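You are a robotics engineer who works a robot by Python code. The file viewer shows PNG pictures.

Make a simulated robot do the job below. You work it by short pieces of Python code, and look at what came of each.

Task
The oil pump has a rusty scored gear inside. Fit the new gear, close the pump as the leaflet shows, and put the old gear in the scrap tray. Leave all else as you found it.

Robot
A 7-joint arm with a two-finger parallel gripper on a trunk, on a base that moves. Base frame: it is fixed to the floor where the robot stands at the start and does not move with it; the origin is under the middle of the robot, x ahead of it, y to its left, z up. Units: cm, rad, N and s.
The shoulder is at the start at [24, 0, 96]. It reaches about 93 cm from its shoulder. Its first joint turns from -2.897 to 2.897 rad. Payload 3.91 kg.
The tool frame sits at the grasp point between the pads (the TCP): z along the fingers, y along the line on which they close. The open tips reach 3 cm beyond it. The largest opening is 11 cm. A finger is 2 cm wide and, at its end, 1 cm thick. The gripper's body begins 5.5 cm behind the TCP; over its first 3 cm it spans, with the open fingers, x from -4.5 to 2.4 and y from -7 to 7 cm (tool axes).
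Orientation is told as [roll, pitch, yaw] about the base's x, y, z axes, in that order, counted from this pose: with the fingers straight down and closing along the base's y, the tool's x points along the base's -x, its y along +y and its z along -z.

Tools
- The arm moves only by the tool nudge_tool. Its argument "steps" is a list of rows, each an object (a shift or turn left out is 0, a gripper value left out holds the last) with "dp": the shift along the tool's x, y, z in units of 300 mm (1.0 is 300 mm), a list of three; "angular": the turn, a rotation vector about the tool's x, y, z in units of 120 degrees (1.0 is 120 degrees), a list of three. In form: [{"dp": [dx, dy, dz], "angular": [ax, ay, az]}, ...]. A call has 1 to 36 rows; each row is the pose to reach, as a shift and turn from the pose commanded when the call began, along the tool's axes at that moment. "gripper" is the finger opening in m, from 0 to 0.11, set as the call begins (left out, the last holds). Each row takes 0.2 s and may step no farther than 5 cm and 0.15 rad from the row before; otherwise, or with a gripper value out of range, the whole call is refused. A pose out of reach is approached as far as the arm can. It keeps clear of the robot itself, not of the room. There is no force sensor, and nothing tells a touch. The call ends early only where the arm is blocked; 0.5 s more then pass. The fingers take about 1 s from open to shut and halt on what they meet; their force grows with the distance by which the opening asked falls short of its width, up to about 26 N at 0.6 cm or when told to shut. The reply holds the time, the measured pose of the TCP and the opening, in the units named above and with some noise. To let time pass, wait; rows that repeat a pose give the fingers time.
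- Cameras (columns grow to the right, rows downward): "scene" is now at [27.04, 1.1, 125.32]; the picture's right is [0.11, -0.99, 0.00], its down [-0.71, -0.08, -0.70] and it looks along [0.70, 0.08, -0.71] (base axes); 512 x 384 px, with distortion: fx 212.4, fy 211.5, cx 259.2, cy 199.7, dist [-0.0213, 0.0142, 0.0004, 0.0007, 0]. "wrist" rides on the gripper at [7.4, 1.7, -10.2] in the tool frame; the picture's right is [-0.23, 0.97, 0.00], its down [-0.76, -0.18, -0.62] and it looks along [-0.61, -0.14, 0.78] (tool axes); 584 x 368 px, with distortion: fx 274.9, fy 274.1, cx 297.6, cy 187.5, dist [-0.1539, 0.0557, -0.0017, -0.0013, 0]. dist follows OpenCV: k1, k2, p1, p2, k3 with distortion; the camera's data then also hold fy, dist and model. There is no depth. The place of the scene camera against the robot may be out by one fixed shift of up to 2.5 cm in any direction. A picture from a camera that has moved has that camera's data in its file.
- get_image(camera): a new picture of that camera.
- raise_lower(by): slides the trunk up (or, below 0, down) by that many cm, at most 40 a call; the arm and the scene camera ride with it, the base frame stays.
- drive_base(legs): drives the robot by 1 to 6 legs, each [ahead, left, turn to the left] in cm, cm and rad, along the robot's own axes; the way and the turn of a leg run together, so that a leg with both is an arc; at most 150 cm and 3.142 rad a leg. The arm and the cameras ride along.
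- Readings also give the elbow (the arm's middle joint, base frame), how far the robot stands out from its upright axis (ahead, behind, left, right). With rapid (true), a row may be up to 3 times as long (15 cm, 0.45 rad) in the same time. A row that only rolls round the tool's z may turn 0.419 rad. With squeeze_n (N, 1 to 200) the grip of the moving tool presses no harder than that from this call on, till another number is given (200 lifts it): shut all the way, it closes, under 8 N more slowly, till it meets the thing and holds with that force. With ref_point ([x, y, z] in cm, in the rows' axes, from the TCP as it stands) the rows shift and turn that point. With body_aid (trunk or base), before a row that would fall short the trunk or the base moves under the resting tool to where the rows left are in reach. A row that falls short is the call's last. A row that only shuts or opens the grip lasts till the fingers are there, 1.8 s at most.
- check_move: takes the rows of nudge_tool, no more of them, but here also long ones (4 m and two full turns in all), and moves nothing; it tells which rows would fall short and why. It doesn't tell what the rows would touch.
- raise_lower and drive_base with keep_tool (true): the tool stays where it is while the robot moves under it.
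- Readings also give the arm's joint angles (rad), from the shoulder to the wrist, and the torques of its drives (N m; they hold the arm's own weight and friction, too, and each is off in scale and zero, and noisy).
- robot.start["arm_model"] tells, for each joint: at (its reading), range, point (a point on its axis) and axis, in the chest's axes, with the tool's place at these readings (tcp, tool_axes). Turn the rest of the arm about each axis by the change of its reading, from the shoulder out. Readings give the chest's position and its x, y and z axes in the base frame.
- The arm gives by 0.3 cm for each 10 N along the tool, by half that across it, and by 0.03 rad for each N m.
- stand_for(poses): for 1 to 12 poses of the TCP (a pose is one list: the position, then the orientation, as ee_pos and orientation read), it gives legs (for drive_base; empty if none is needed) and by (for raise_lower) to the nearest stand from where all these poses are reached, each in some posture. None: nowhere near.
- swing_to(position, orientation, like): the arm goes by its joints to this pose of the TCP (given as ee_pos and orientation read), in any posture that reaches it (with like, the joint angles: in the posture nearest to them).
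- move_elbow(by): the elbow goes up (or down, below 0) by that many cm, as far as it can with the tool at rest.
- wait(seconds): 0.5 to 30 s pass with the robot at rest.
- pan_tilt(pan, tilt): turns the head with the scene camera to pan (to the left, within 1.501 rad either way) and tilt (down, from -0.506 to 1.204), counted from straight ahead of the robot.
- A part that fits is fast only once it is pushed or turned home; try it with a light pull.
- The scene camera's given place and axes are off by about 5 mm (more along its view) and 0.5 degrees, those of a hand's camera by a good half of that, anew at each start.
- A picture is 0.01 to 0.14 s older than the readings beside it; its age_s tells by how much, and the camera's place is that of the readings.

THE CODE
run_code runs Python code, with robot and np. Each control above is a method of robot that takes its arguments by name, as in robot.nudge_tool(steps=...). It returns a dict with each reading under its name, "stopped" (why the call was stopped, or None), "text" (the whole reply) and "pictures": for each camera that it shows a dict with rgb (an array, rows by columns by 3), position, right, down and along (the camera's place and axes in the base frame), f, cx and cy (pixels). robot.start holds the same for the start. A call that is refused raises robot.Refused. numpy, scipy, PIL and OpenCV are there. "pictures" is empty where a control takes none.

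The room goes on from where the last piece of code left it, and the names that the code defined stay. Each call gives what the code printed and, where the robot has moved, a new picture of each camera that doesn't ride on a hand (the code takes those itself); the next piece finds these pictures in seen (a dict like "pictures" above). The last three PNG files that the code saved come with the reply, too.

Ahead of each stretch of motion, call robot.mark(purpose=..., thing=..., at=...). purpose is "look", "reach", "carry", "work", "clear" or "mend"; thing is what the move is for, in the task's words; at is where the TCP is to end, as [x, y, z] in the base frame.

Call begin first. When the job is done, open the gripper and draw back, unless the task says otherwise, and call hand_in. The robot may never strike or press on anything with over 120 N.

Request:
begin()

```text
The code runs in /workdir/runs/start0.
t: 0.0
ee_pos: [46.65, 11.88, 101.32]
orientation: [0.001, 0.0, 0.0]
finger_gap: 11.0
joint angles: [0.887, 1.997, -0.862, 2.281, -0.78, 1.752, -1.513]
joint torques: [0.72, 10.18, 6.37, -5.03, 0.01, 0.01, -0.03]
elbow: [46.08, -22.87, 112.96]
trunk travel left (down, up): [-47.5, 20.7]
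robot x, y, heading: [-0.21, -0.03, -0.0]
stands out: [54.1, 34.0, 34.0, 34.0]
chest position: [13.97, 0.02, 95.99]
chest axes: [[1.0, 0.0, 0.0], [0.0, 1.0, 0.0], [0.0, 0.0, 1.0]]
head pan, tilt: [0.11, 0.792]
at 0 s; pictures: scene
```

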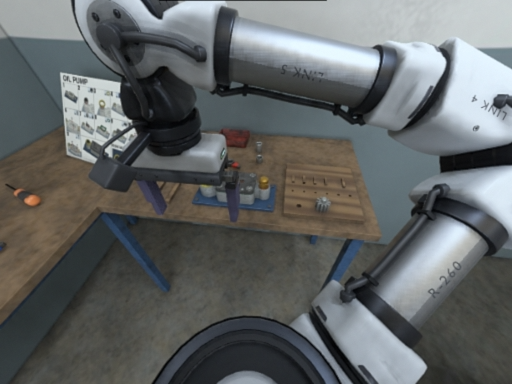

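```python
import numpy as np, cv2
from PIL import Image
print(robot.start.keys())
for k,v in robot.start.items():
    if k not in('pictures',): print(k, v)
def save(p,name,s=2):
    im=Image.fromarray(p['rgb']); im=im.resize((im.width*s,im.height*s),Image.LANCZOS); im.save(name)
r=robot.get_image(camera='scene'); ps=r['pictures']['scene']; save(ps,'s.png',3)
print({k:v for k,v in ps.items() if k!='rgb'})
r=robot.get_image(camera='wrist'); pw=r['pictures']['wrist']; save(pw,'w.png',2)
print({k:v for k,v in pw.items() if k!='rgb'})
```

```text
dict_keys(['stopped', 'text', 't', 'ee_pos', 'orientation', 'finger_gap', 'joint angles', 'joint torques', 'elbow', 'trunk travel left (down, up)', 'robot x, y, heading', 'stands out', 'chest position', 'chest axes', 'head pan, tilt', 'pictures', 'arm_model'])
stopped None
text t: 0.0
ee_pos: [46.65, 11.88, 101.32]
orientation: [0.001, 0.0, 0.0]
finger_gap: 11.0
joint angles: [0.887, 1.997, -0.862, 2.281, -0.78, 1.752, -1.513]
joint torques: [0.72, 10.18, 6.37, -5.03, 0.01, 0.01, -0.03]
elbow: [46.08, -22.87, 112.96]
trunk travel left (down, up): [-47.5, 20.7]
robot x, y, heading: [-0.21, -0.03, -0.0]
stands out: [54.1, 34.0, 34.0, 34.0]
chest position: [13.97, 0.02, 95.99]
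chest axes: [[1.0, 0.0, 0.0], [0.0, 1.0, 0.0], [0.0, 0.0, 1.0]]
head pan, tilt: [0.11, 0.792]
t 0.0
ee_pos [46.65, 11.88, 101.32]
orientation [0.001, 0.0, 0.0]
finger_gap 11.0
joint angles [0.887, 1.997, -0.862, 2.281, -0.78, 1.752, -1.513]
joint torques [0.72, 10.18, 6.37, -5.03, 0.01, 0.01, -0.03]
elbow [46.08, -22.87, 112.96]
trunk travel left (down, up) [-47.5, 20.7]
robot x, y, heading [-0.21, -0.03, -0.0]
stands out [54.1, 34.0, 34.0, 34.0]
chest position [13.97, 0.02, 95.99]
chest axes [[1.0, 0.0, 0.0], [0.0, 1.0, 0.0], [0.0, 0.0, 1.0]]
head pan, tilt [0.11, 0.792]
arm_model {'at': [0.88733, 1.99613, -0.86254, 2.28167, -0.78016, 1.75144, -1.51233], 'range': [[-2.86234, 2.86234], [-1.15192, 2.16421], [-2.56563, 2.56563], [0.03491, 2.56563], [-2.86234, 2.86234], [-2.00713, 2.00713], [-3.00197, 3.00197]], 'point': [[10.0, 0.0, 10.0], [10.0, 0.0, 0.0], [16.21, -7.63, 4.46], [32.19, -23.0, 16.94], [34.03, -11.99, 21.48], [32.62, 12.05, 25.88], [32.62, 12.05, 18.88]], 'axis': [[0.0, 0.0, -1.0], [-0.7754, -0.6314, 0.0], [0.5752, -0.7063, 0.4126], [-0.7023, -0.1677, 0.6919], [-0.0574, 0.982, 0.1798], [-0.9983, -0.0583, -0.0001], [0.0001, 0.0001, -1.0]], 'slides': [False, False, False, False, False, False, False], 'tcp': [32.62, 12.05, 5.38], 'tool_axes': [[-1.0, 0.0001, -0.0001], [0.0001, 1.0, 0.0001], [0.0001, 0.0001, -1.0]]}
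{'position': array([ 27.04,   1.1 , 125.32]), 'right': array([ 0.1093, -0.994 ,  0.    ]), 'down': array([-0.708 , -0.0779, -0.7019]), 'along': array([ 0.6977,  0.0767, -0.7123]), 'f': 212.4, 'cx': 259.2, 'cy': 199.7, 'fy': 211.5, 'dist': array([-0.0213,  0.0142,  0.0004,  0.0007,  0.    ]), 'model': 'radial', 'age_s': 0.044}
{'position': array([ 39.28,  13.63, 111.55]), 'right': array([0.2273, 0.9738, 0.001 ]), 'down': array([ 0.7621, -0.1785,  0.6224]), 'along': array([ 0.6063, -0.1408, -0.7826]), 'f': 274.9, 'cx': 297.6, 'cy': 187.5, 'fy': 274.1, 'dist': array([-0.1539,  0.0557, -0.0017, -0.0013,  0.    ]), 'model': 'radial', 'age_s': 0.016}
at 0 s; pictures: s.png, w.png
```

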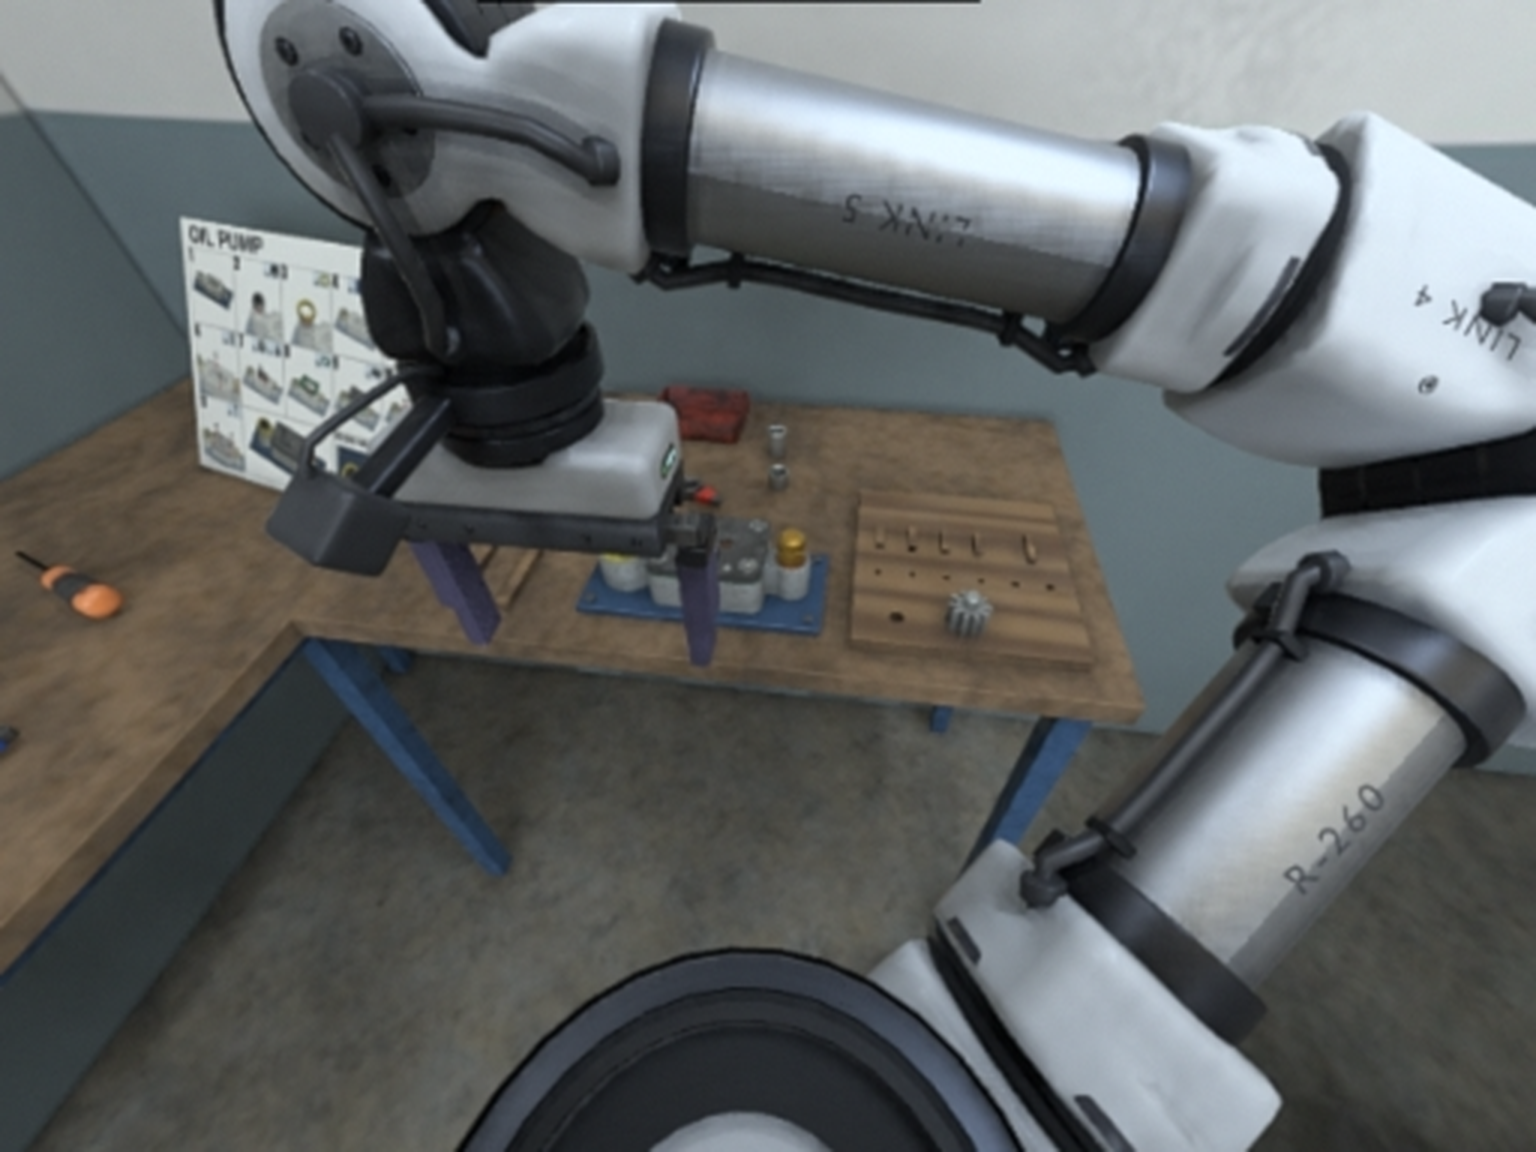

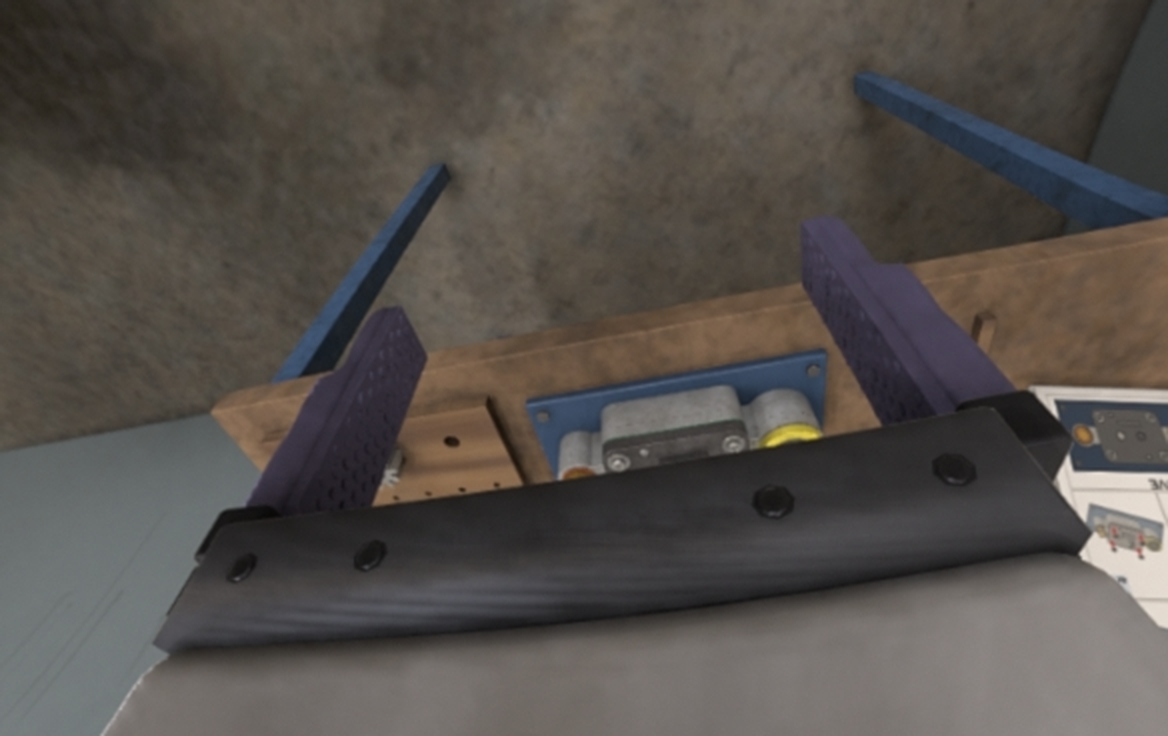

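```python
from scipy.spatial.transform import Rotation as Rot
def Kof(p): return np.array([[p['f'],0,p['cx']],[0,p['fy'],p['cy']],[0,0,1.]])
def ray(p,u,v):
    n=cv2.undistortPointsIter(np.array([[[u,v]]],float),Kof(p),np.array(p['dist'],float),None,None,(3,100,1e-10))[0,0]
    d=n[0]*p['right']+n[1]*p['down']+p['along']; return d/np.linalg.norm(d)
def onz(p,u,v,z):
    d=ray(p,u,v); return p['position']+d*(z-p['position'][2])/d[2]
def proj(p,X):
    X=np.atleast_2d(np.array(X,float))-p['position']
    C=np.stack([X@p['right'],X@p['down'],X@p['along']],1)
    return cv2.projectPoints(C,np.zeros(3),np.zeros(3),Kof(p),np.array(p['dist'],float))[0][:,0]
def tri(obs):
    A=np.zeros((3,3));b=np.zeros(3)
    for p,u,v in obs:
        d=ray(p,u,v);M=np.eye(3)-np.outer(d,d);A+=M;b+=M@p['position']
    X=np.linalg.solve(A,b)
    return X,[np.round(proj(p,X)[0]-[u,v],1) for p,u,v in obs]
def S(u,v,s): return ((u+.5)/s-.5,(v+.5)/s-.5)
print(tri([(ps,*S(580,607,3)),(pw,*S(826,352,2))]))
print(tri([(ps,*S(822,631,3)),(pw,*S(528,402,2))]))
print(tri([(ps,*S(1143,708,3)),(pw,*S(214,410,2))]))
print(tri([(ps,*S(897,617,3)),(pw,*S(451,441,2))]))
print(tri([(ps,*S(497,872,3)),(pw,*S(858,80,2))]))
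def crop(p,box,s,name):
    im=Image.fromarray(p['rgb']).crop(box); im=im.resize((im.width*s,im.height*s),Image.BICUBIC); im.save(name)
crop(ps,(50,60,170,180),8,'a.png');crop(ps,(170,110,390,240),6,'b.png')
```

```text
(array([62.77100482, 22.97841245, 84.69787426]), [array([-1.8,  3.4]), array([-1.6,  7.9])])
(array([67.13441612,  1.58995578, 79.12811142]), [array([-0.9,  3.6]), array([0. , 6.6])])
(array([ 62.97475196, -27.79716143,  77.19883876]), [array([-0.6,  3.1]), array([0.1, 4.6])])
(array([68.77662542, -5.49863689, 80.28593884]), [array([-0.6,  3.3]), array([0.3, 5.8])])
(array([59.49864381, 46.93620623, 29.50450451]), [array([ 0., -0.]), array([-0.,  0.])])
at 0 s; pictures: a.png, b.png
```

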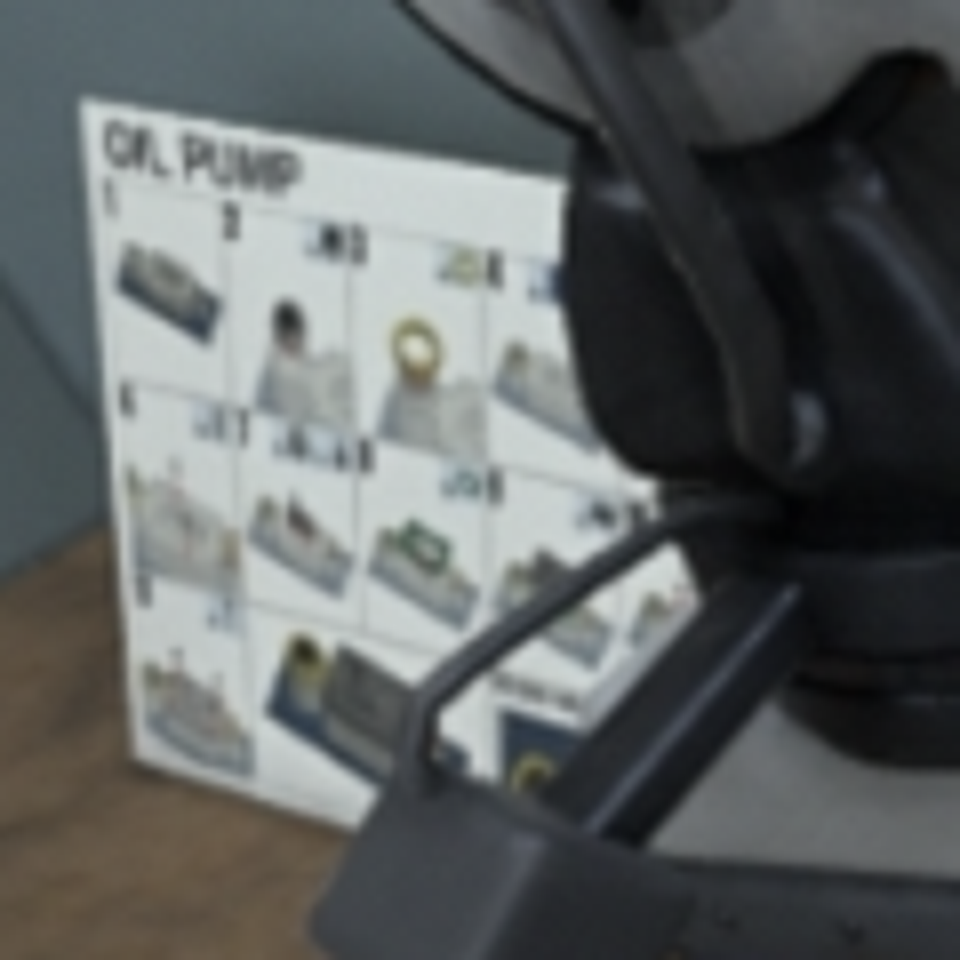

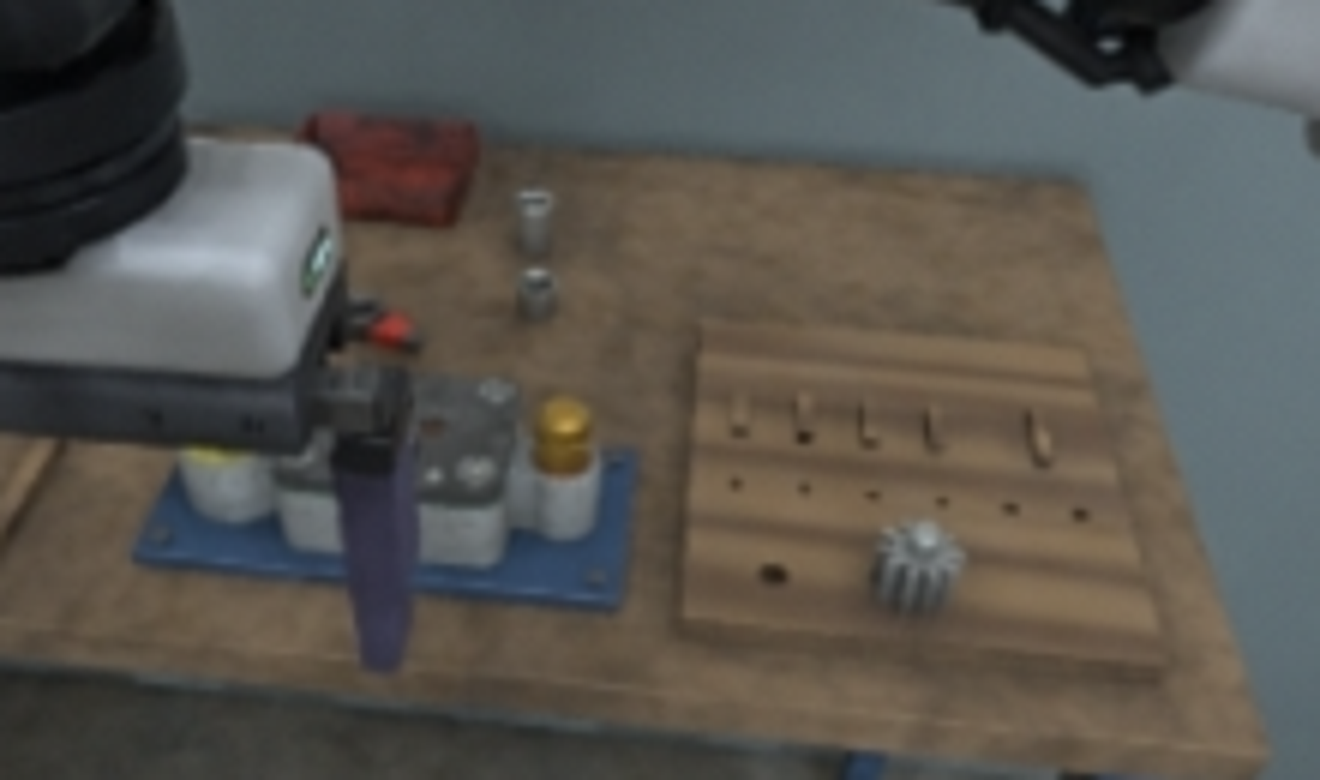

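```python
print(onz(ps,*S(497,872,3),0), onz(pw,*S(858,80,2),0))
print(onz(ps,*S(941,730,3),0), onz(pw,*S(440,168,2),0))
for z in (66,70,74,78):
    print(z,'legtop',onz(ps,*S(330,645,3),z-3).round(1),'corner',onz(ps,*S(1143,708,3),z).round(1),onz(pw,*S(214,410,2),z).round(1),'plate',onz(ps,*S(580,607,3),z).round(1),onz(pw,*S(826,352,2),z).round(1),onz(ps,*S(822,631,3),z).round(1),onz(pw,*S(528,402,2),z).round(1))
    print('  leaflet', onz(ps,*S(200,465,3),z).round(1), onz(ps,*S(280,491,3),z).round(1),onz(pw,*S(1030,387,2),z).round(1))
```

```text
[69.49589595 61.04708478  0.        ] [66.7670986  58.91707141  0.        ]
[111.99837898 -27.13981222   0.        ] [ 65.64297497 -25.02826363   0.        ]
66 legtop [73.6 64.6 63. ] corner [ 72.6 -35.1  66. ] [ 69.4 -40.3  66. ] plate [81.1 32.9 66. ] [77.  29.8 66. ] [80.3  1.5 66. ] [76.5 -2.7 66. ]
  leaflet [106.3 107.3  66. ] [100.8  89.1  66. ] [88.1 55.1 66. ]
70 legtop [70.6 60.6 67. ] corner [ 69.6 -32.6  70. ] [ 66.7 -35.5  70. ] plate [77.4 30.8 70. ] [73.7 28.4 70. ] [76.7  1.5 70. ] [73.2 -1.3 70. ]
  leaflet [101.  100.2  70. ] [95.9 83.2 70. ] [83.8 51.5 70. ]
74 legtop [67.6 56.5 71. ] corner [ 66.5 -30.2  74. ] [ 64.1 -30.8  74. ] plate [73.8 28.6 74. ] [70.4 26.9 74. ] [73.1  1.5 74. ] [70.   0.2 74. ]
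  leaflet [95.6 93.  74. ] [90.9 77.2 74. ] [79.5 47.8 74. ]
78 legtop [64.7 52.4 75. ] corner [ 63.4 -27.8  78. ] [ 61.5 -26.1  78. ] plate [70.1 26.5 78. ] [67.1 25.5 78. ] [69.6  1.4 78. ] [66.7  1.6 78. ]
  leaflet [90.3 85.8 78. ] [85.9 71.3 78. ] [75.2 44.2 78. ]
at 0 s; pictures: none, as the robot has not moved
```

```python
z=74
BL=onz(ps,*S(200,465,3),z);B2=onz(ps,*S(280,491,3),z)
u=(B2-BL)/np.linalg.norm(B2-BL)
d=ray(ps,*S(183,216,3)); t=((BL-ps['position'])@u)/(d@u); TL=ps['position']+t*d
print(BL,u,TL,np.linalg.norm(TL-BL))
for uv in [(305,625),(0,970),(1143,708),(1055,422),(750,404),(100,600),(20,552),(850,642),(1092,664),(860,490),(1055,503),(497,610),(545,550)]:
    print(uv,onz(ps,*S(*uv,3),z).round(1))
crop(pw,(490,150,584,330),8,'a.png')
print(robot.nudge_tool.__doc__)
```

```text
[95.61106036 93.0052991  74.        ] [-0.28692071 -0.95795433  0.        ] [111.44714658  88.26217002 101.93034944] 32.45586726123496
(305, 625) [67.8 57.9 74. ]
(0, 970) [34.2 58.  74. ]
(1143, 708) [ 66.5 -30.2  74. ]
(1055, 422) [121.3 -32.2  74. ]
(750, 404) [121.6  16.2  74. ]
(100, 600) [68.9 83.6 74. ]
(20, 552) [ 75.5 100.1  74. ]
(850, 642) [71.9 -1.6 74. ]
(1092, 664) [ 71.6 -26.5  74. ]
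(860, 490) [99.6 -2.1 74. ]
(1055, 503) [ 99.5 -28.1  74. ]
(497, 610) [72.3 37.8 74. ]
(545, 550) [82.8 36.2 74. ]
None
at 0 s; pictures: a.png
```

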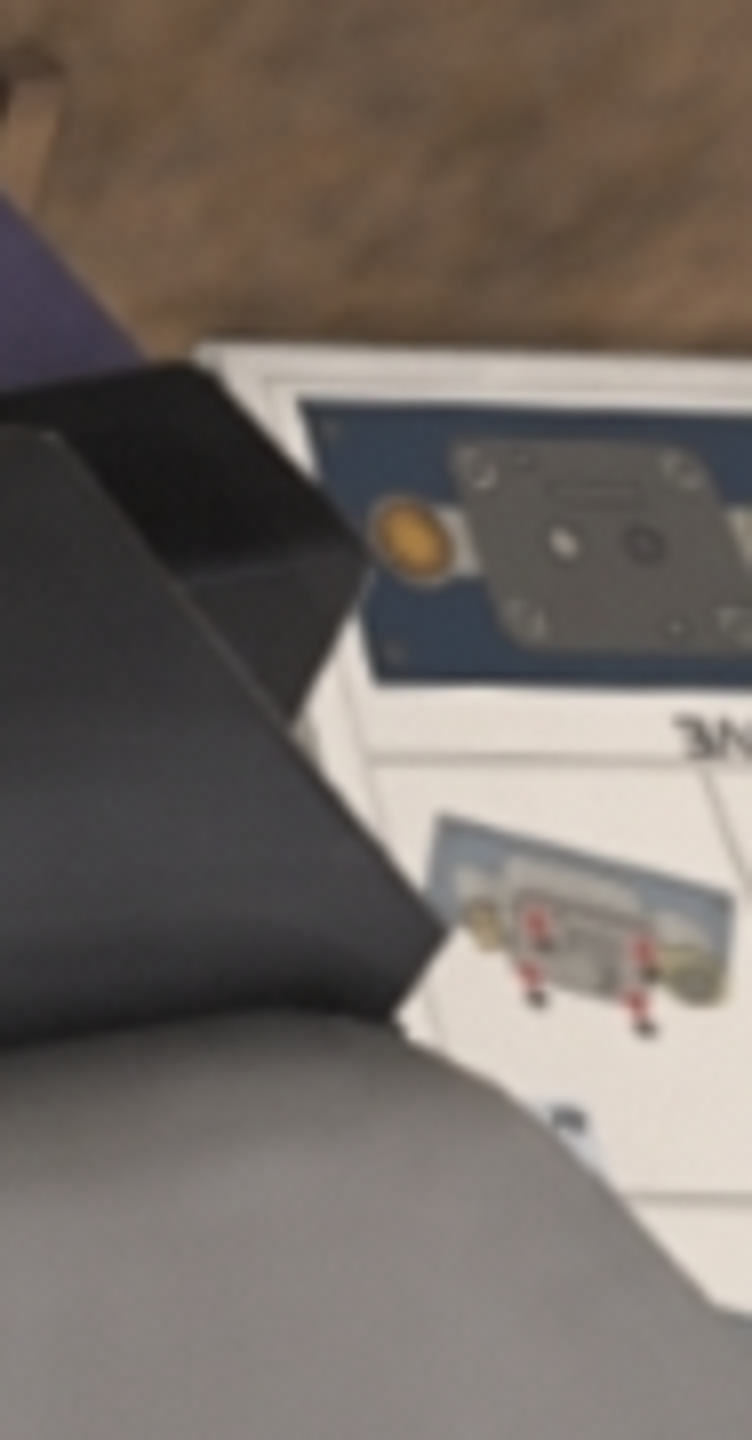

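```python
R0=np.diag([-1.,1,-1])
def Rof(o): return Rot.from_euler('xyz',o).as_matrix()@R0
def ori(R): return Rot.from_matrix(R@R0).as_euler('xyz')
r=robot.get_image(camera='wrist'); print(r.keys()); print(r['text'])
Rt=Rof(robot.start['orientation']); 
Rc_t=Rt.T@np.stack([pw['right'],pw['down'],pw['along']],1); pc_t=Rt.T@(pw['position']-np.array(robot.start['ee_pos']))
print(Rc_t,pc_t)
def look_pose(cam,target,right,px=(300,100)):
    dc=np.array([(px[0]-297.6)/274.9,(px[1]-187.5)/274.1,1]);dc/=np.linalg.norm(dc)
    d=np.array(target,float)-cam;d/=np.linalg.norm(d)
    Rc=Rot.align_vectors([d,right],[dc,[1,0,0]],weights=[1000,1])[0].as_matrix()
    R=Rc@Rc_t.T
    return np.array(cam)-R@pc_t,R
P,R=look_pose(np.array([68,68,106.]),[95,67,87],[0.287,0.958,0])
print(P,ori(R),P-20.5*R[:,2])
poses=[list(P)+list(ori(R))]+[[x,y,z,0,0,0] for x,y,z in[(79,15,82),(76,-14,78),(90,-22,80),(80,45,80),(95,-10,80)]]
print(robot.stand_for(poses=poses))
```

```text
dict_keys(['stopped', 'text', 'taken', 'pictures'])
taken
[[-2.27300000e-01 -7.62100000e-01 -6.06300000e-01]
 [ 9.73800513e-01 -1.77877511e-01 -1.41582529e-01]
 [-2.61996623e-05 -6.22578189e-01  7.82458809e-01]] [  7.37         1.76022912 -10.22824489]
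[ 79.93995338  66.90559048 101.72767767] [-0.01511237 -0.59867397  0.06900786] [ 68.39610669  66.41888572 118.65953365]
{'stopped': None, 'text': 'legs: [[22.5, 15.0, 0.0]]\nby: 10.0', 'legs': [[22.5, 15.0, 0.0]], 'by': 10.0, 'pictures': {}}
at 0 s; pictures: scene
```

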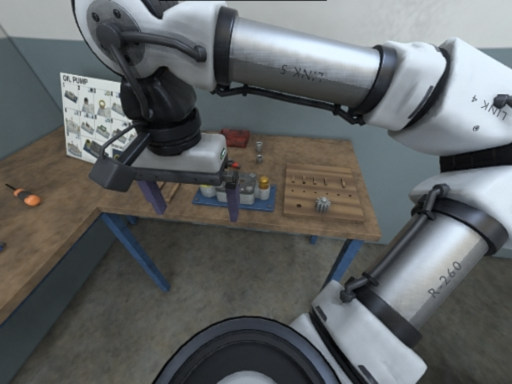

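```python
robot.mark(purpose='reach',thing='oil pump',at=[66.6,23.9,101.3])
r=robot.drive_base(legs=[[20,12,0]])
print(r['text'])
def snap(cam='wrist'):
    return robot.get_image(camera=cam)['pictures'][cam]
def savew(p,name,s=2,box=None):
    im=Image.fromarray(p['rgb'])
    if box: im=im.crop(box)
    im=im.resize((im.width*s,im.height*s),Image.BICUBIC); im.save(name)
w1=snap(); s1=snap('scene'); savew(w1,'w.png');savew(s1,'s.png',3)
```

```text
t: 1.6
ee_pos: [66.71, 24.16, 101.42]
orientation: [-0.003, 0.002, 0.002]
finger_gap: 11.0
joint angles: [0.887, 1.997, -0.864, 2.281, -0.78, 1.752, -1.513]
joint torques: [0.86, 10.03, 6.53, -5.04, 0.12, -0.01, -0.02]
elbow: [66.09, -10.65, 112.65]
trunk travel left (down, up): [-47.5, 20.7]
robot x, y, heading: [19.97, 12.16, -0.001]
stands out: [54.3, 34.0, 34.0, 34.0]
chest position: [34.2, 12.13, 96.02]
chest axes: [[1.0, 0.0022, -0.0016], [-0.0022, 1.0, -0.0007], [0.0016, 0.0007, 1.0]]
head pan, tilt: [0.11, 0.792]
at 2 s; pictures: scene, w.png, s.png
```

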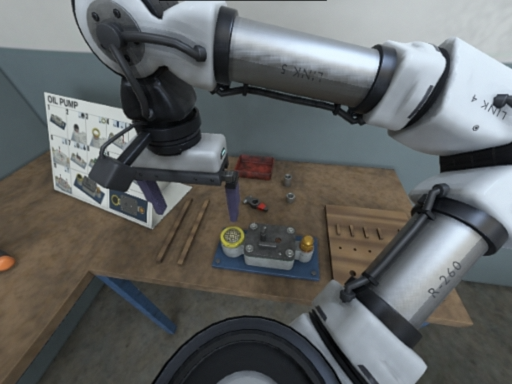

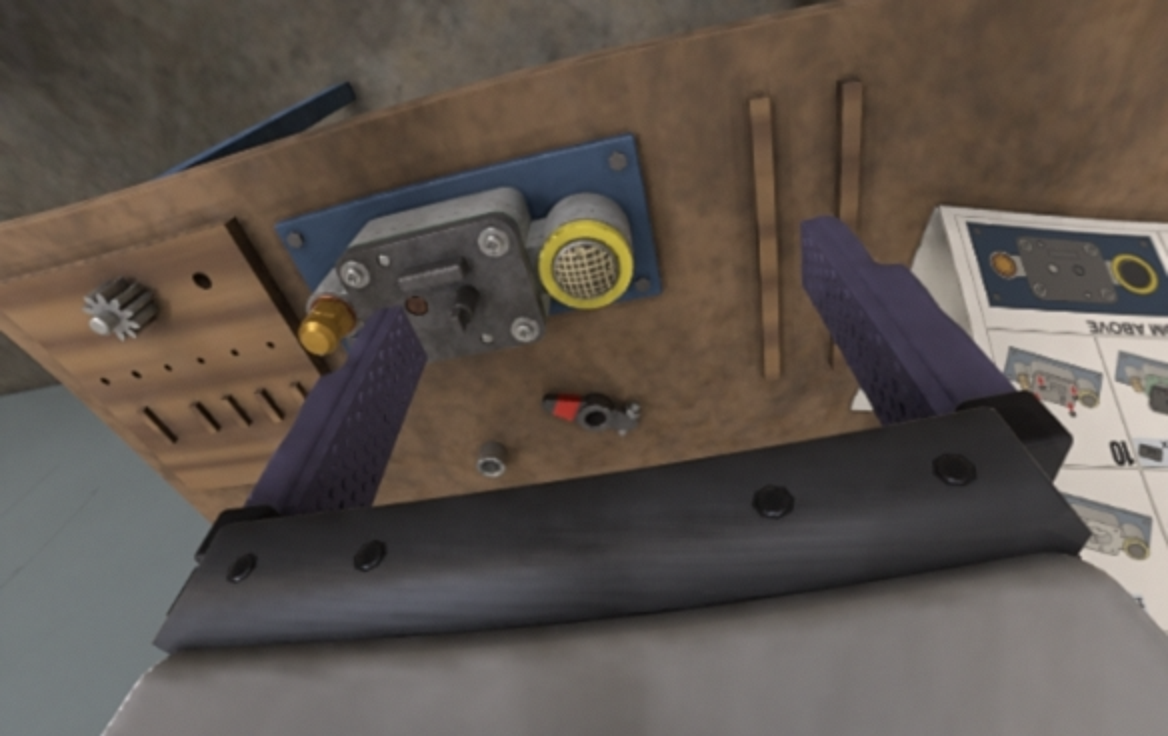

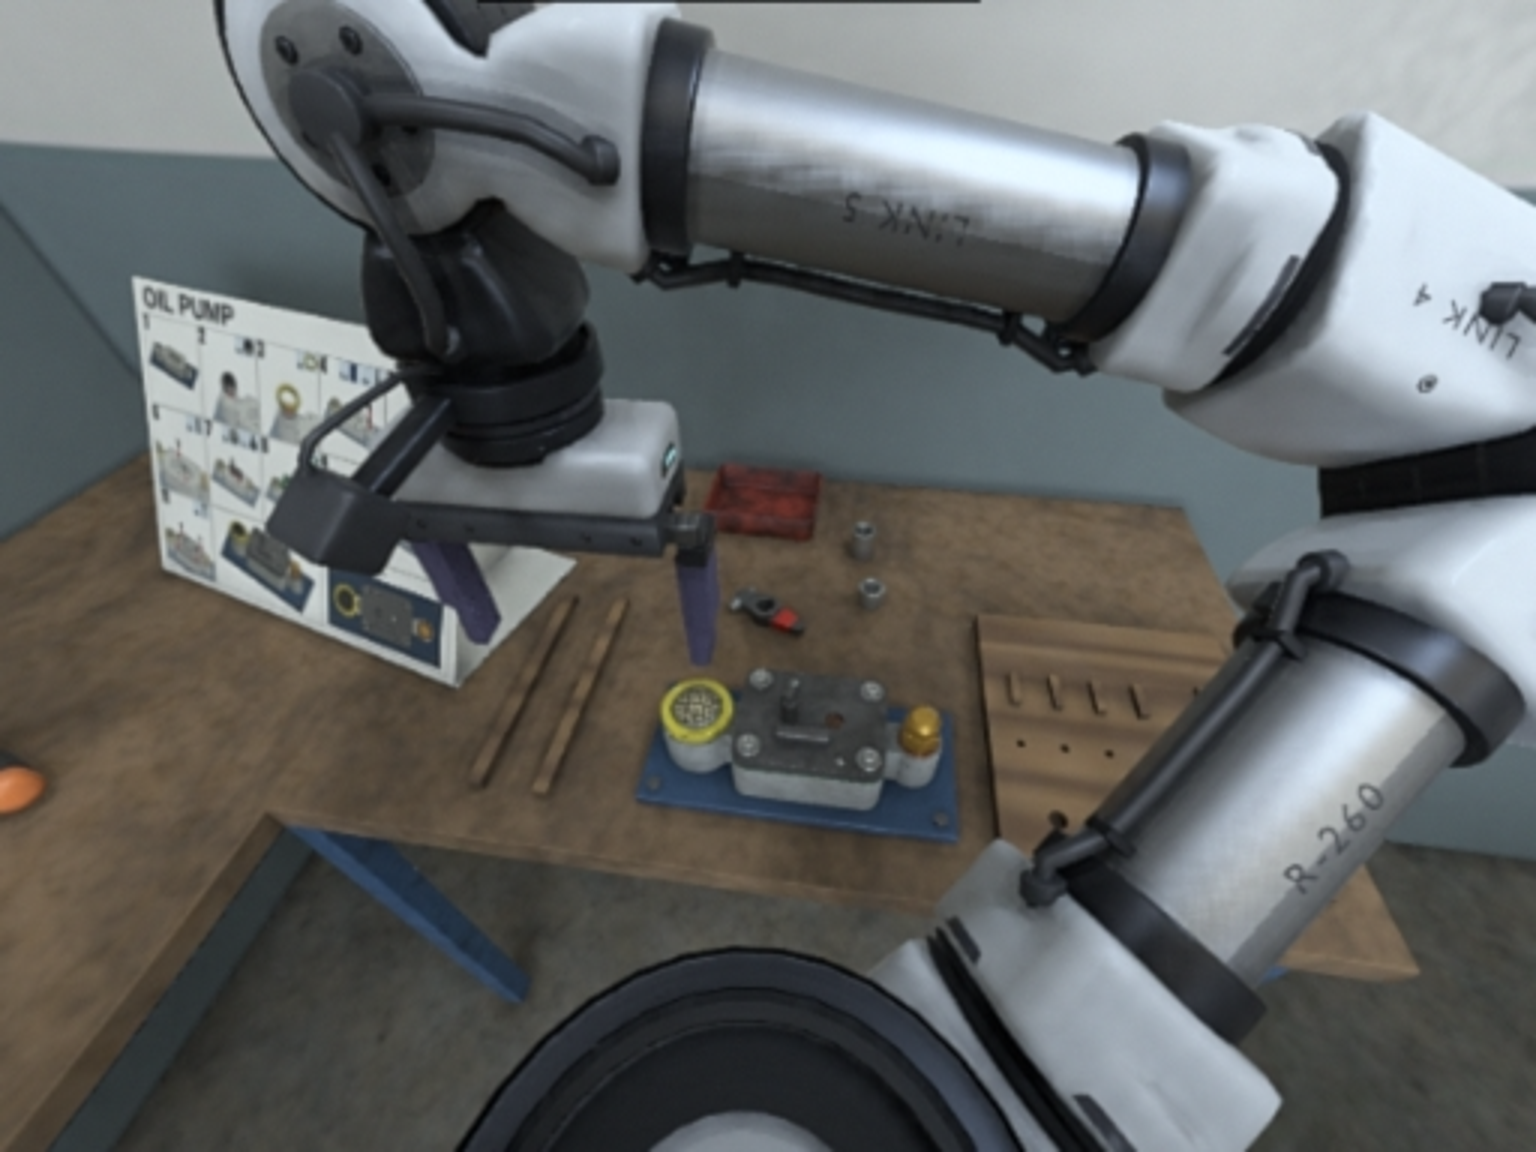

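```python
print('wrist')
for a,b in [((826,352),(634,135)),((528,402),(277,224)),((451,441),(201,281)),((1030,387),(940,206)),((813,370),(617,159)),((543,415),(295,240)),((733,442),(492,239)),((617,462),(354,273))]:
    X,e=tri([(pw,*S(*a,2)),(w1,*S(*b,2))]);print(X.round(2),e)
print('scene')
for a,b in [((580,607),(640,797)),((822,631),(957,836)),((897,617),(1058,820)),((200,465),(163,567)),((183,216),(133,277)),((1143,708),(1417,970)),((305,625),(270,813)),((778,430),(864,527)),((778,470),(872,586)),((748,393),(822,474))]:
    X,e=tri([(ps,*S(*a,3)),(s1,*S(*b,3))]);print(X.round(2),e)
savew(w1,'a.png',6,(130,60,340,250));savew(s1,'b.png',8,(205,145,330,285))
```

```text
wrist
[68.41 26.17 76.35] [array([ 0.4, -0.3]), array([-0.4,  0.4])]
[68.03  0.99 76.46] [array([-0.3,  0.4]), array([ 0.3, -0.4])]
[70.22 -6.85 77.32] [array([-0.2,  0.4]), array([ 0.3, -0.4])]
[77.44 46.35 75.89] [array([ 1.4, -0.4]), array([-1.7,  0.9])]
[69.43 24.86 77.09] [array([ 0.3, -0.2]), array([-0.4,  0.4])]
[69.33  1.98 76.96] [array([-0.2,  0.3]), array([ 0.3, -0.4])]
[70.75 17.12 82.22] [array([ 0., -0.]), array([-0.1,  0.1])]
[70.8   8.04 82.21] [array([ 0.2, -0.2]), array([-0.3,  0.3])]
scene
[70.33 26.86 77.68] [array([-0.7,  0.2]), array([ 0.9, -0.3])]
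[70.25  1.62 77.01] [array([-0.6,  0.4]), array([ 0.8, -0.5])]
[71.64 -5.81 78.53] [array([-0.4,  0.3]), array([ 0.6, -0.4])]
[91.77 88.04 76.94] [array([-0.5, -0.2]), array([0.7, 0.1])]
[101.27  77.87 104.86] [array([-0.5, -0.4]), array([0.7, 0.4])]
[ 64.21 -28.38  76.91] [array([-0.1,  0.1]), array([ 0.2, -0.1])]
[66.34 56.7  75.88] [array([-2.5, -0.3]), array([ 3.3, -0.1])]
[104.9    9.83  79.3 ] [array([-0.2,  0.2]), array([ 0.2, -0.2])]
[95.48  8.8  79.09] [array([-0.2,  0.2]), array([ 0.3, -0.2])]
[114.14  15.29  79.79] [array([-0.1,  0.1]), array([ 0.1, -0.1])]
at 2 s; pictures: a.png, b.png
```

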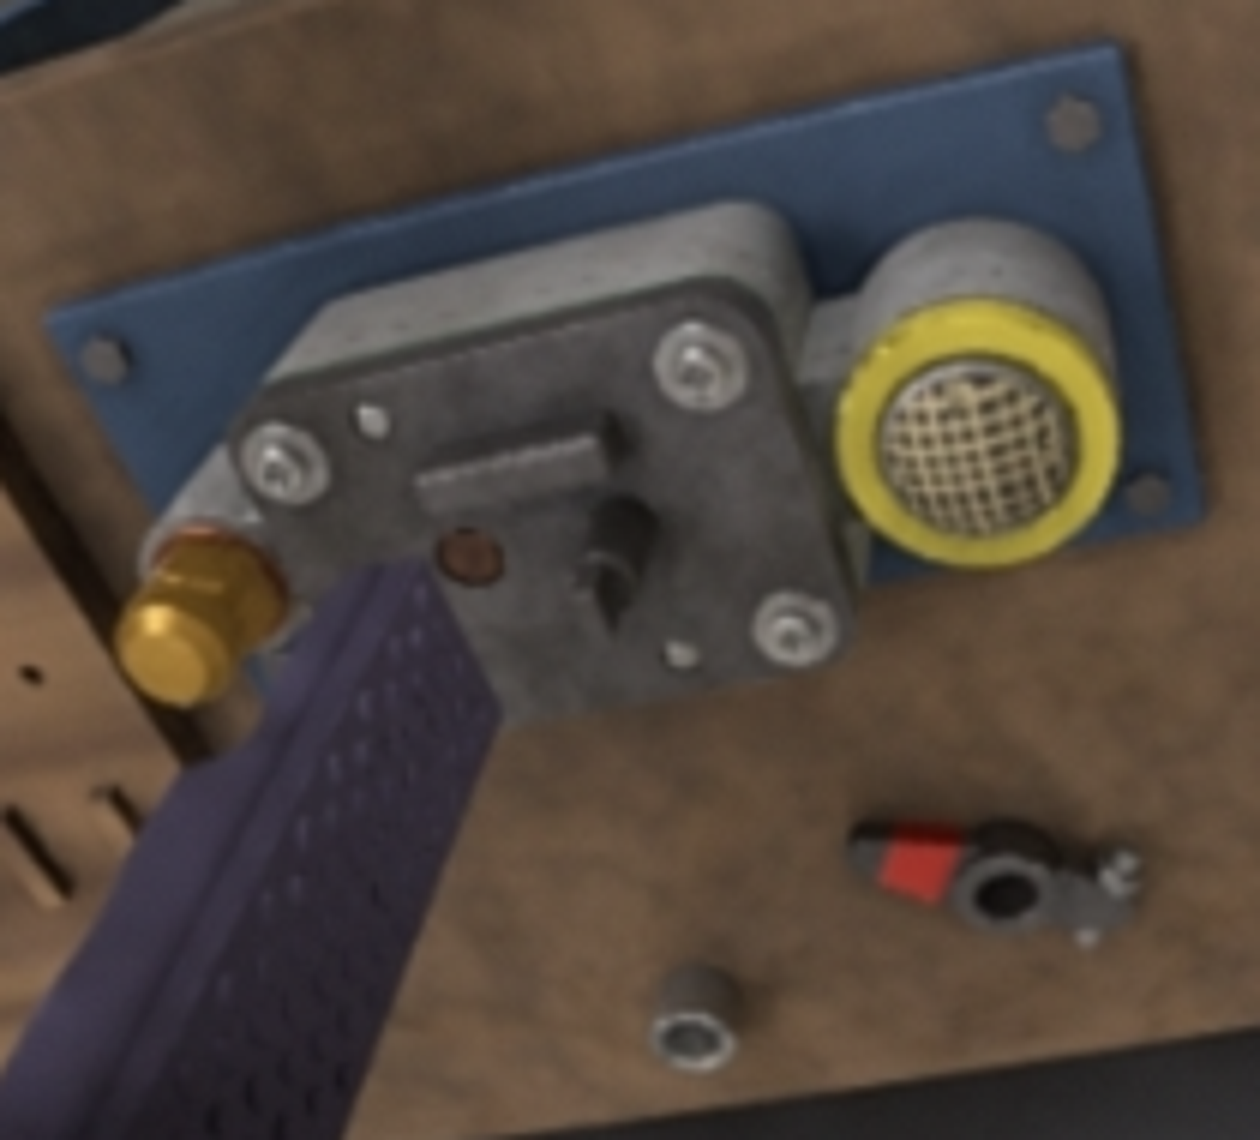

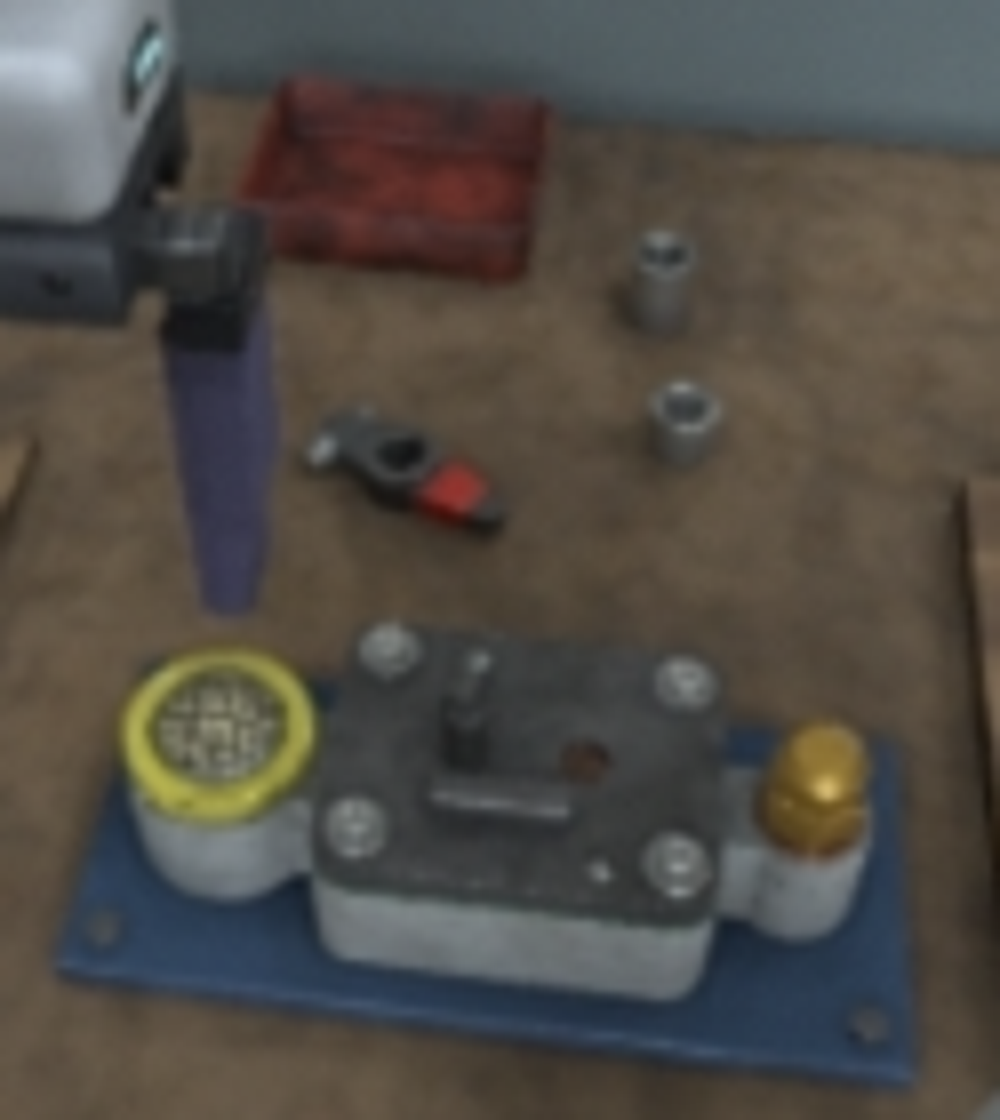

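```python
class St: pass
st=St(); st.P=np.array(r['ee_pos'],float); st.R=Rof(r['orientation']); st.last=r
def rows_from(poses):
    rows=[]
    for P,R in poses:
        rows.append({'dp':[float(x) for x in st.R.T@(np.array(P)-st.P)/30],'angular':[float(x) for x in Rot.from_matrix(st.R.T@R).as_rotvec()/np.radians(120)]})
    return rows
def path(way,vmax=4.0,wmax=0.13,ease=True,nmin=2):
    # way: list of (P,R); a polyline, resampled with soft start and stop
    pts=[(st.P,st.R)]+[(np.array(P,float),R) for P,R in way]
    L=[max(np.linalg.norm(b[0]-a[0])/vmax,Rot.from_matrix(a[1].T@b[1]).magnitude()/wmax,1e-6) for a,b in zip(pts,pts[1:])]
    cum=np.r_[0,np.cumsum(L)];T=cum[-1]
    n=max(nmin,int(np.ceil(T))+(2 if ease else 0))
    w=np.ones(n)
    if ease and n>=4: w[0]=w[-1]=.35;w[1]=min(w[1],.75);w[-2]=min(w[-2],.75)
    s=np.cumsum(w)/w.sum()*T
    out=[]
    for x in s:
        i=min(np.searchsorted(cum,x-1e-9)-1,len(L)-1);i=max(i,0);f=(x-cum[i])/L[i]
        a,b=pts[i],pts[i+1]
        out.append((a[0]+f*(b[0]-a[0]),a[1]@Rot.from_rotvec(f*Rot.from_matrix(a[1].T@b[1]).as_rotvec()).as_matrix()))
    return out
def send(poses,**kw):
    r=robot.nudge_tool(steps=rows_from(poses),**kw)
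    st.P,st.R=poses[-1];st.P=np.array(st.P,float);st.last=r
    e=np.array(r['ee_pos'])-st.P; er=Rot.from_matrix(Rof(r['orientation'])@st.R.T).as_rotvec()
    print('t',r['t'],'pos',r['ee_pos'],'err',e.round(2),er.round(3),'gap',r['finger_gap'],'stop',r['stopped'],'q',r['joint angles'],'tau',r['joint torques'])
    return r
def go(way,vmax=4.0,wmax=0.13,ease=True,nmin=2,**kw):
    return send(path(way,vmax,wmax,ease,nmin),**kw)
def chk(way,**kw):
    print(robot.check_move(steps=rows_from(path(way,**kw)))['text'])
P,R=look_pose(np.array([64,66,107.]),[89,64,88.5],[0.29,0.957,0])
print(P,ori(R)); chk([(P,R)])
```

```text
[ 75.79524319  64.47021148 102.4673471 ] [-0.03101913 -0.57431756  0.04655782]
every row is in reach
at 2 s; pictures: scene
```

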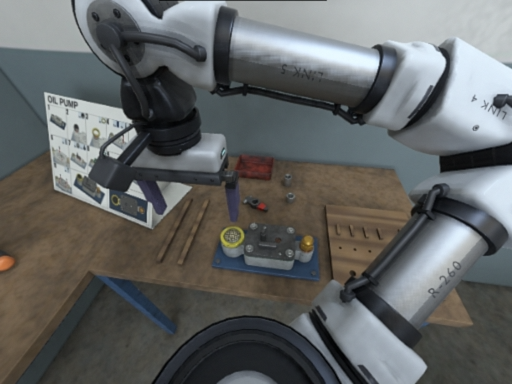

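```python
robot.mark(purpose='look',thing='leaflet',at=[float(x) for x in P])
r=go([(P,R)])
w2=snap(); s2=snap('scene')
def savef(p,name,s=3,box=None):
    im=Image.fromarray(p['rgb'] if isinstance(p,dict) else p)
    if box: im=im.crop(box)
    im=im.resize((im.width*s,im.height*s),Image.BICUBIC).rotate(180); im.save(name)
def avg(cam='wrist',n=6):
    L=[snap(cam) for i in range(n)]
    p=dict(L[0]);p['rgb']=np.clip(np.mean([l['rgb'].astype(float) for l in L],0)+.5,0,255).astype(np.uint8)
    for k in('position','right','down','along'): p[k]=np.mean([l[k] for l in L],0)
    return p
w2=avg()
savef(w2,'w.png',3)
```

```text
t 4.5 pos [75.82, 64.67, 102.56] err [0.02 0.2  0.09] [ 0.001 -0.002 -0.003] gap 11.0 stop None q [-0.471, 2.101, -1.597, 1.314, -1.623, 1.796, -1.464] tau [0.9, 18.57, 8.46, -3.23, -0.69, 0.03, 0.06]
at 5 s; pictures: scene, w.png
```

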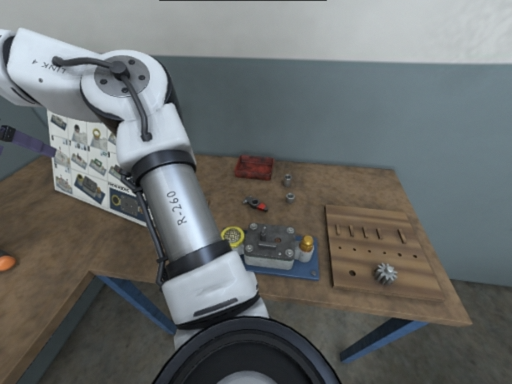

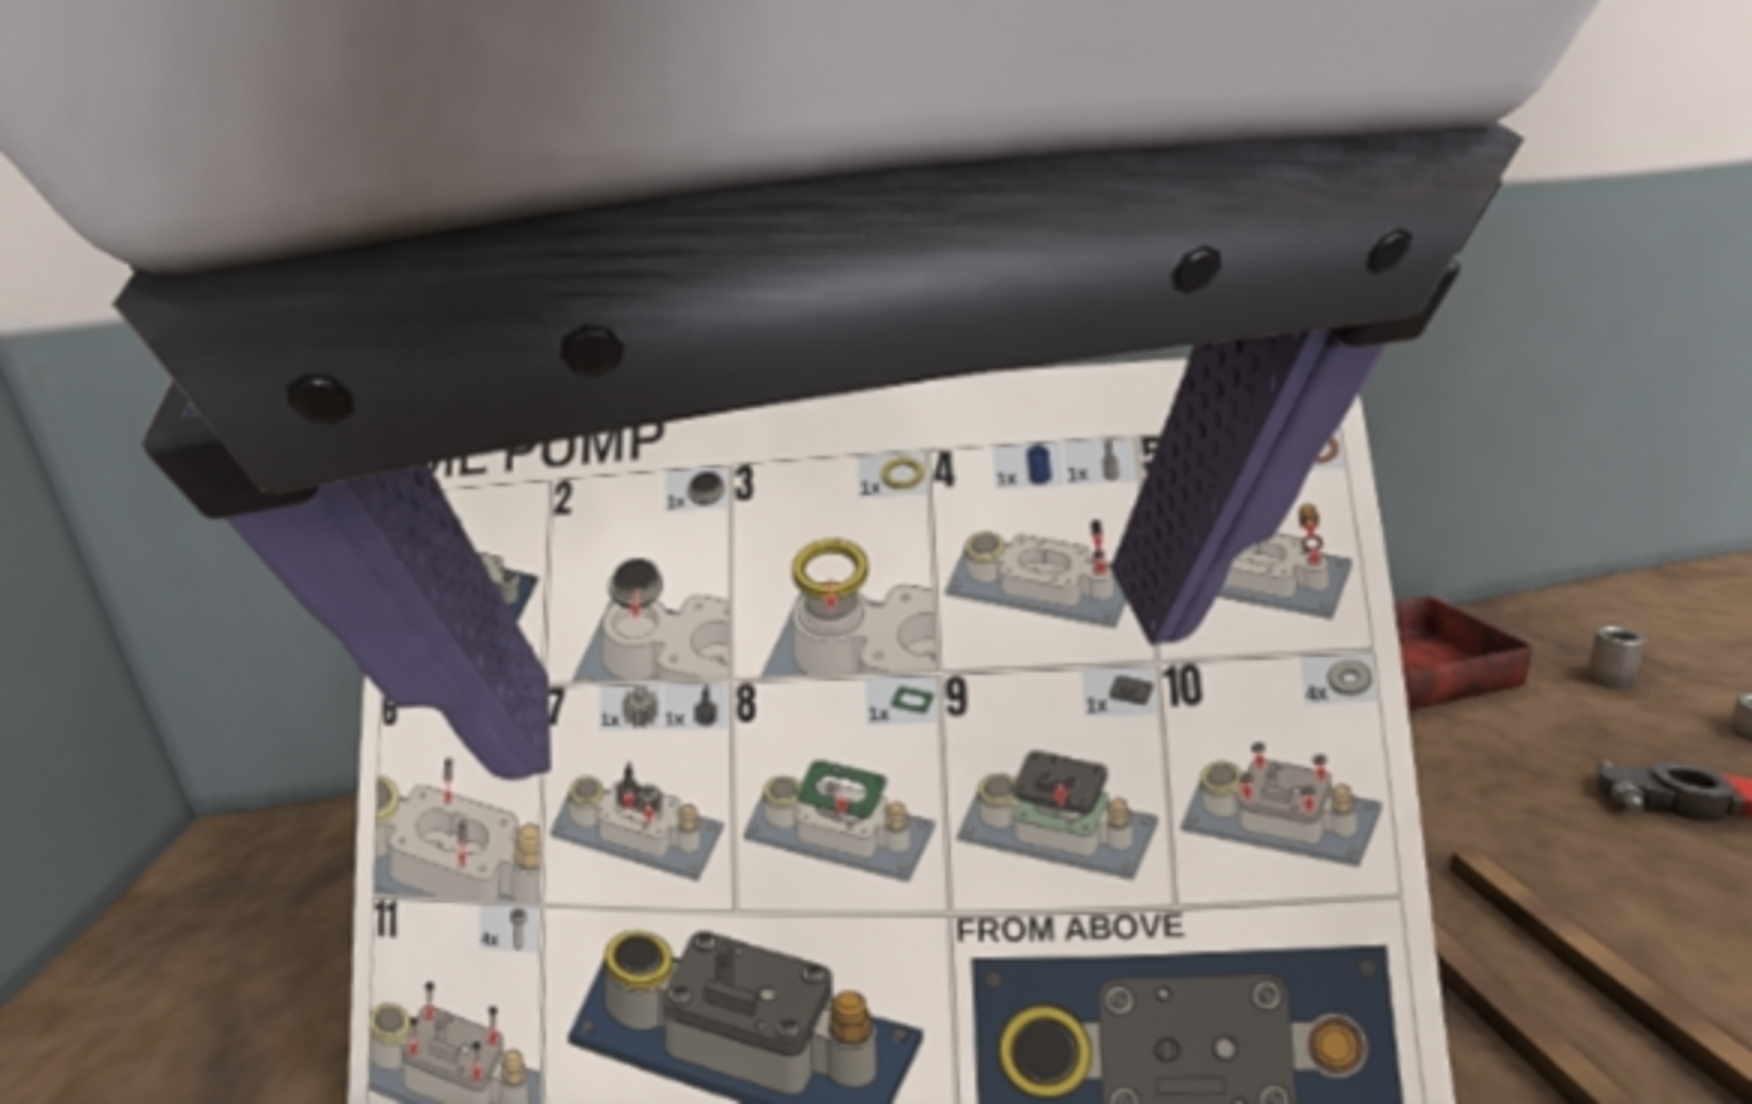

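```python
w2=avg(n=16)
def sharp(a,s,amt=1.2,sig=1.0):
    a=a.astype(np.float32); b=cv2.GaussianBlur(a,(0,0),sig); return np.clip(a+amt*(a-b),0,255).astype(np.uint8)
sh=sharp(w2['rgb'],1)
savef(sh,'a.png',8,(265,60,470,150));savef(sh,'b.png',8,(105,60,275,155));savef(sh,'c.png',6,(190,0,470,75))
```

```text
at 5 s; pictures: a.png, b.png, c.png
```

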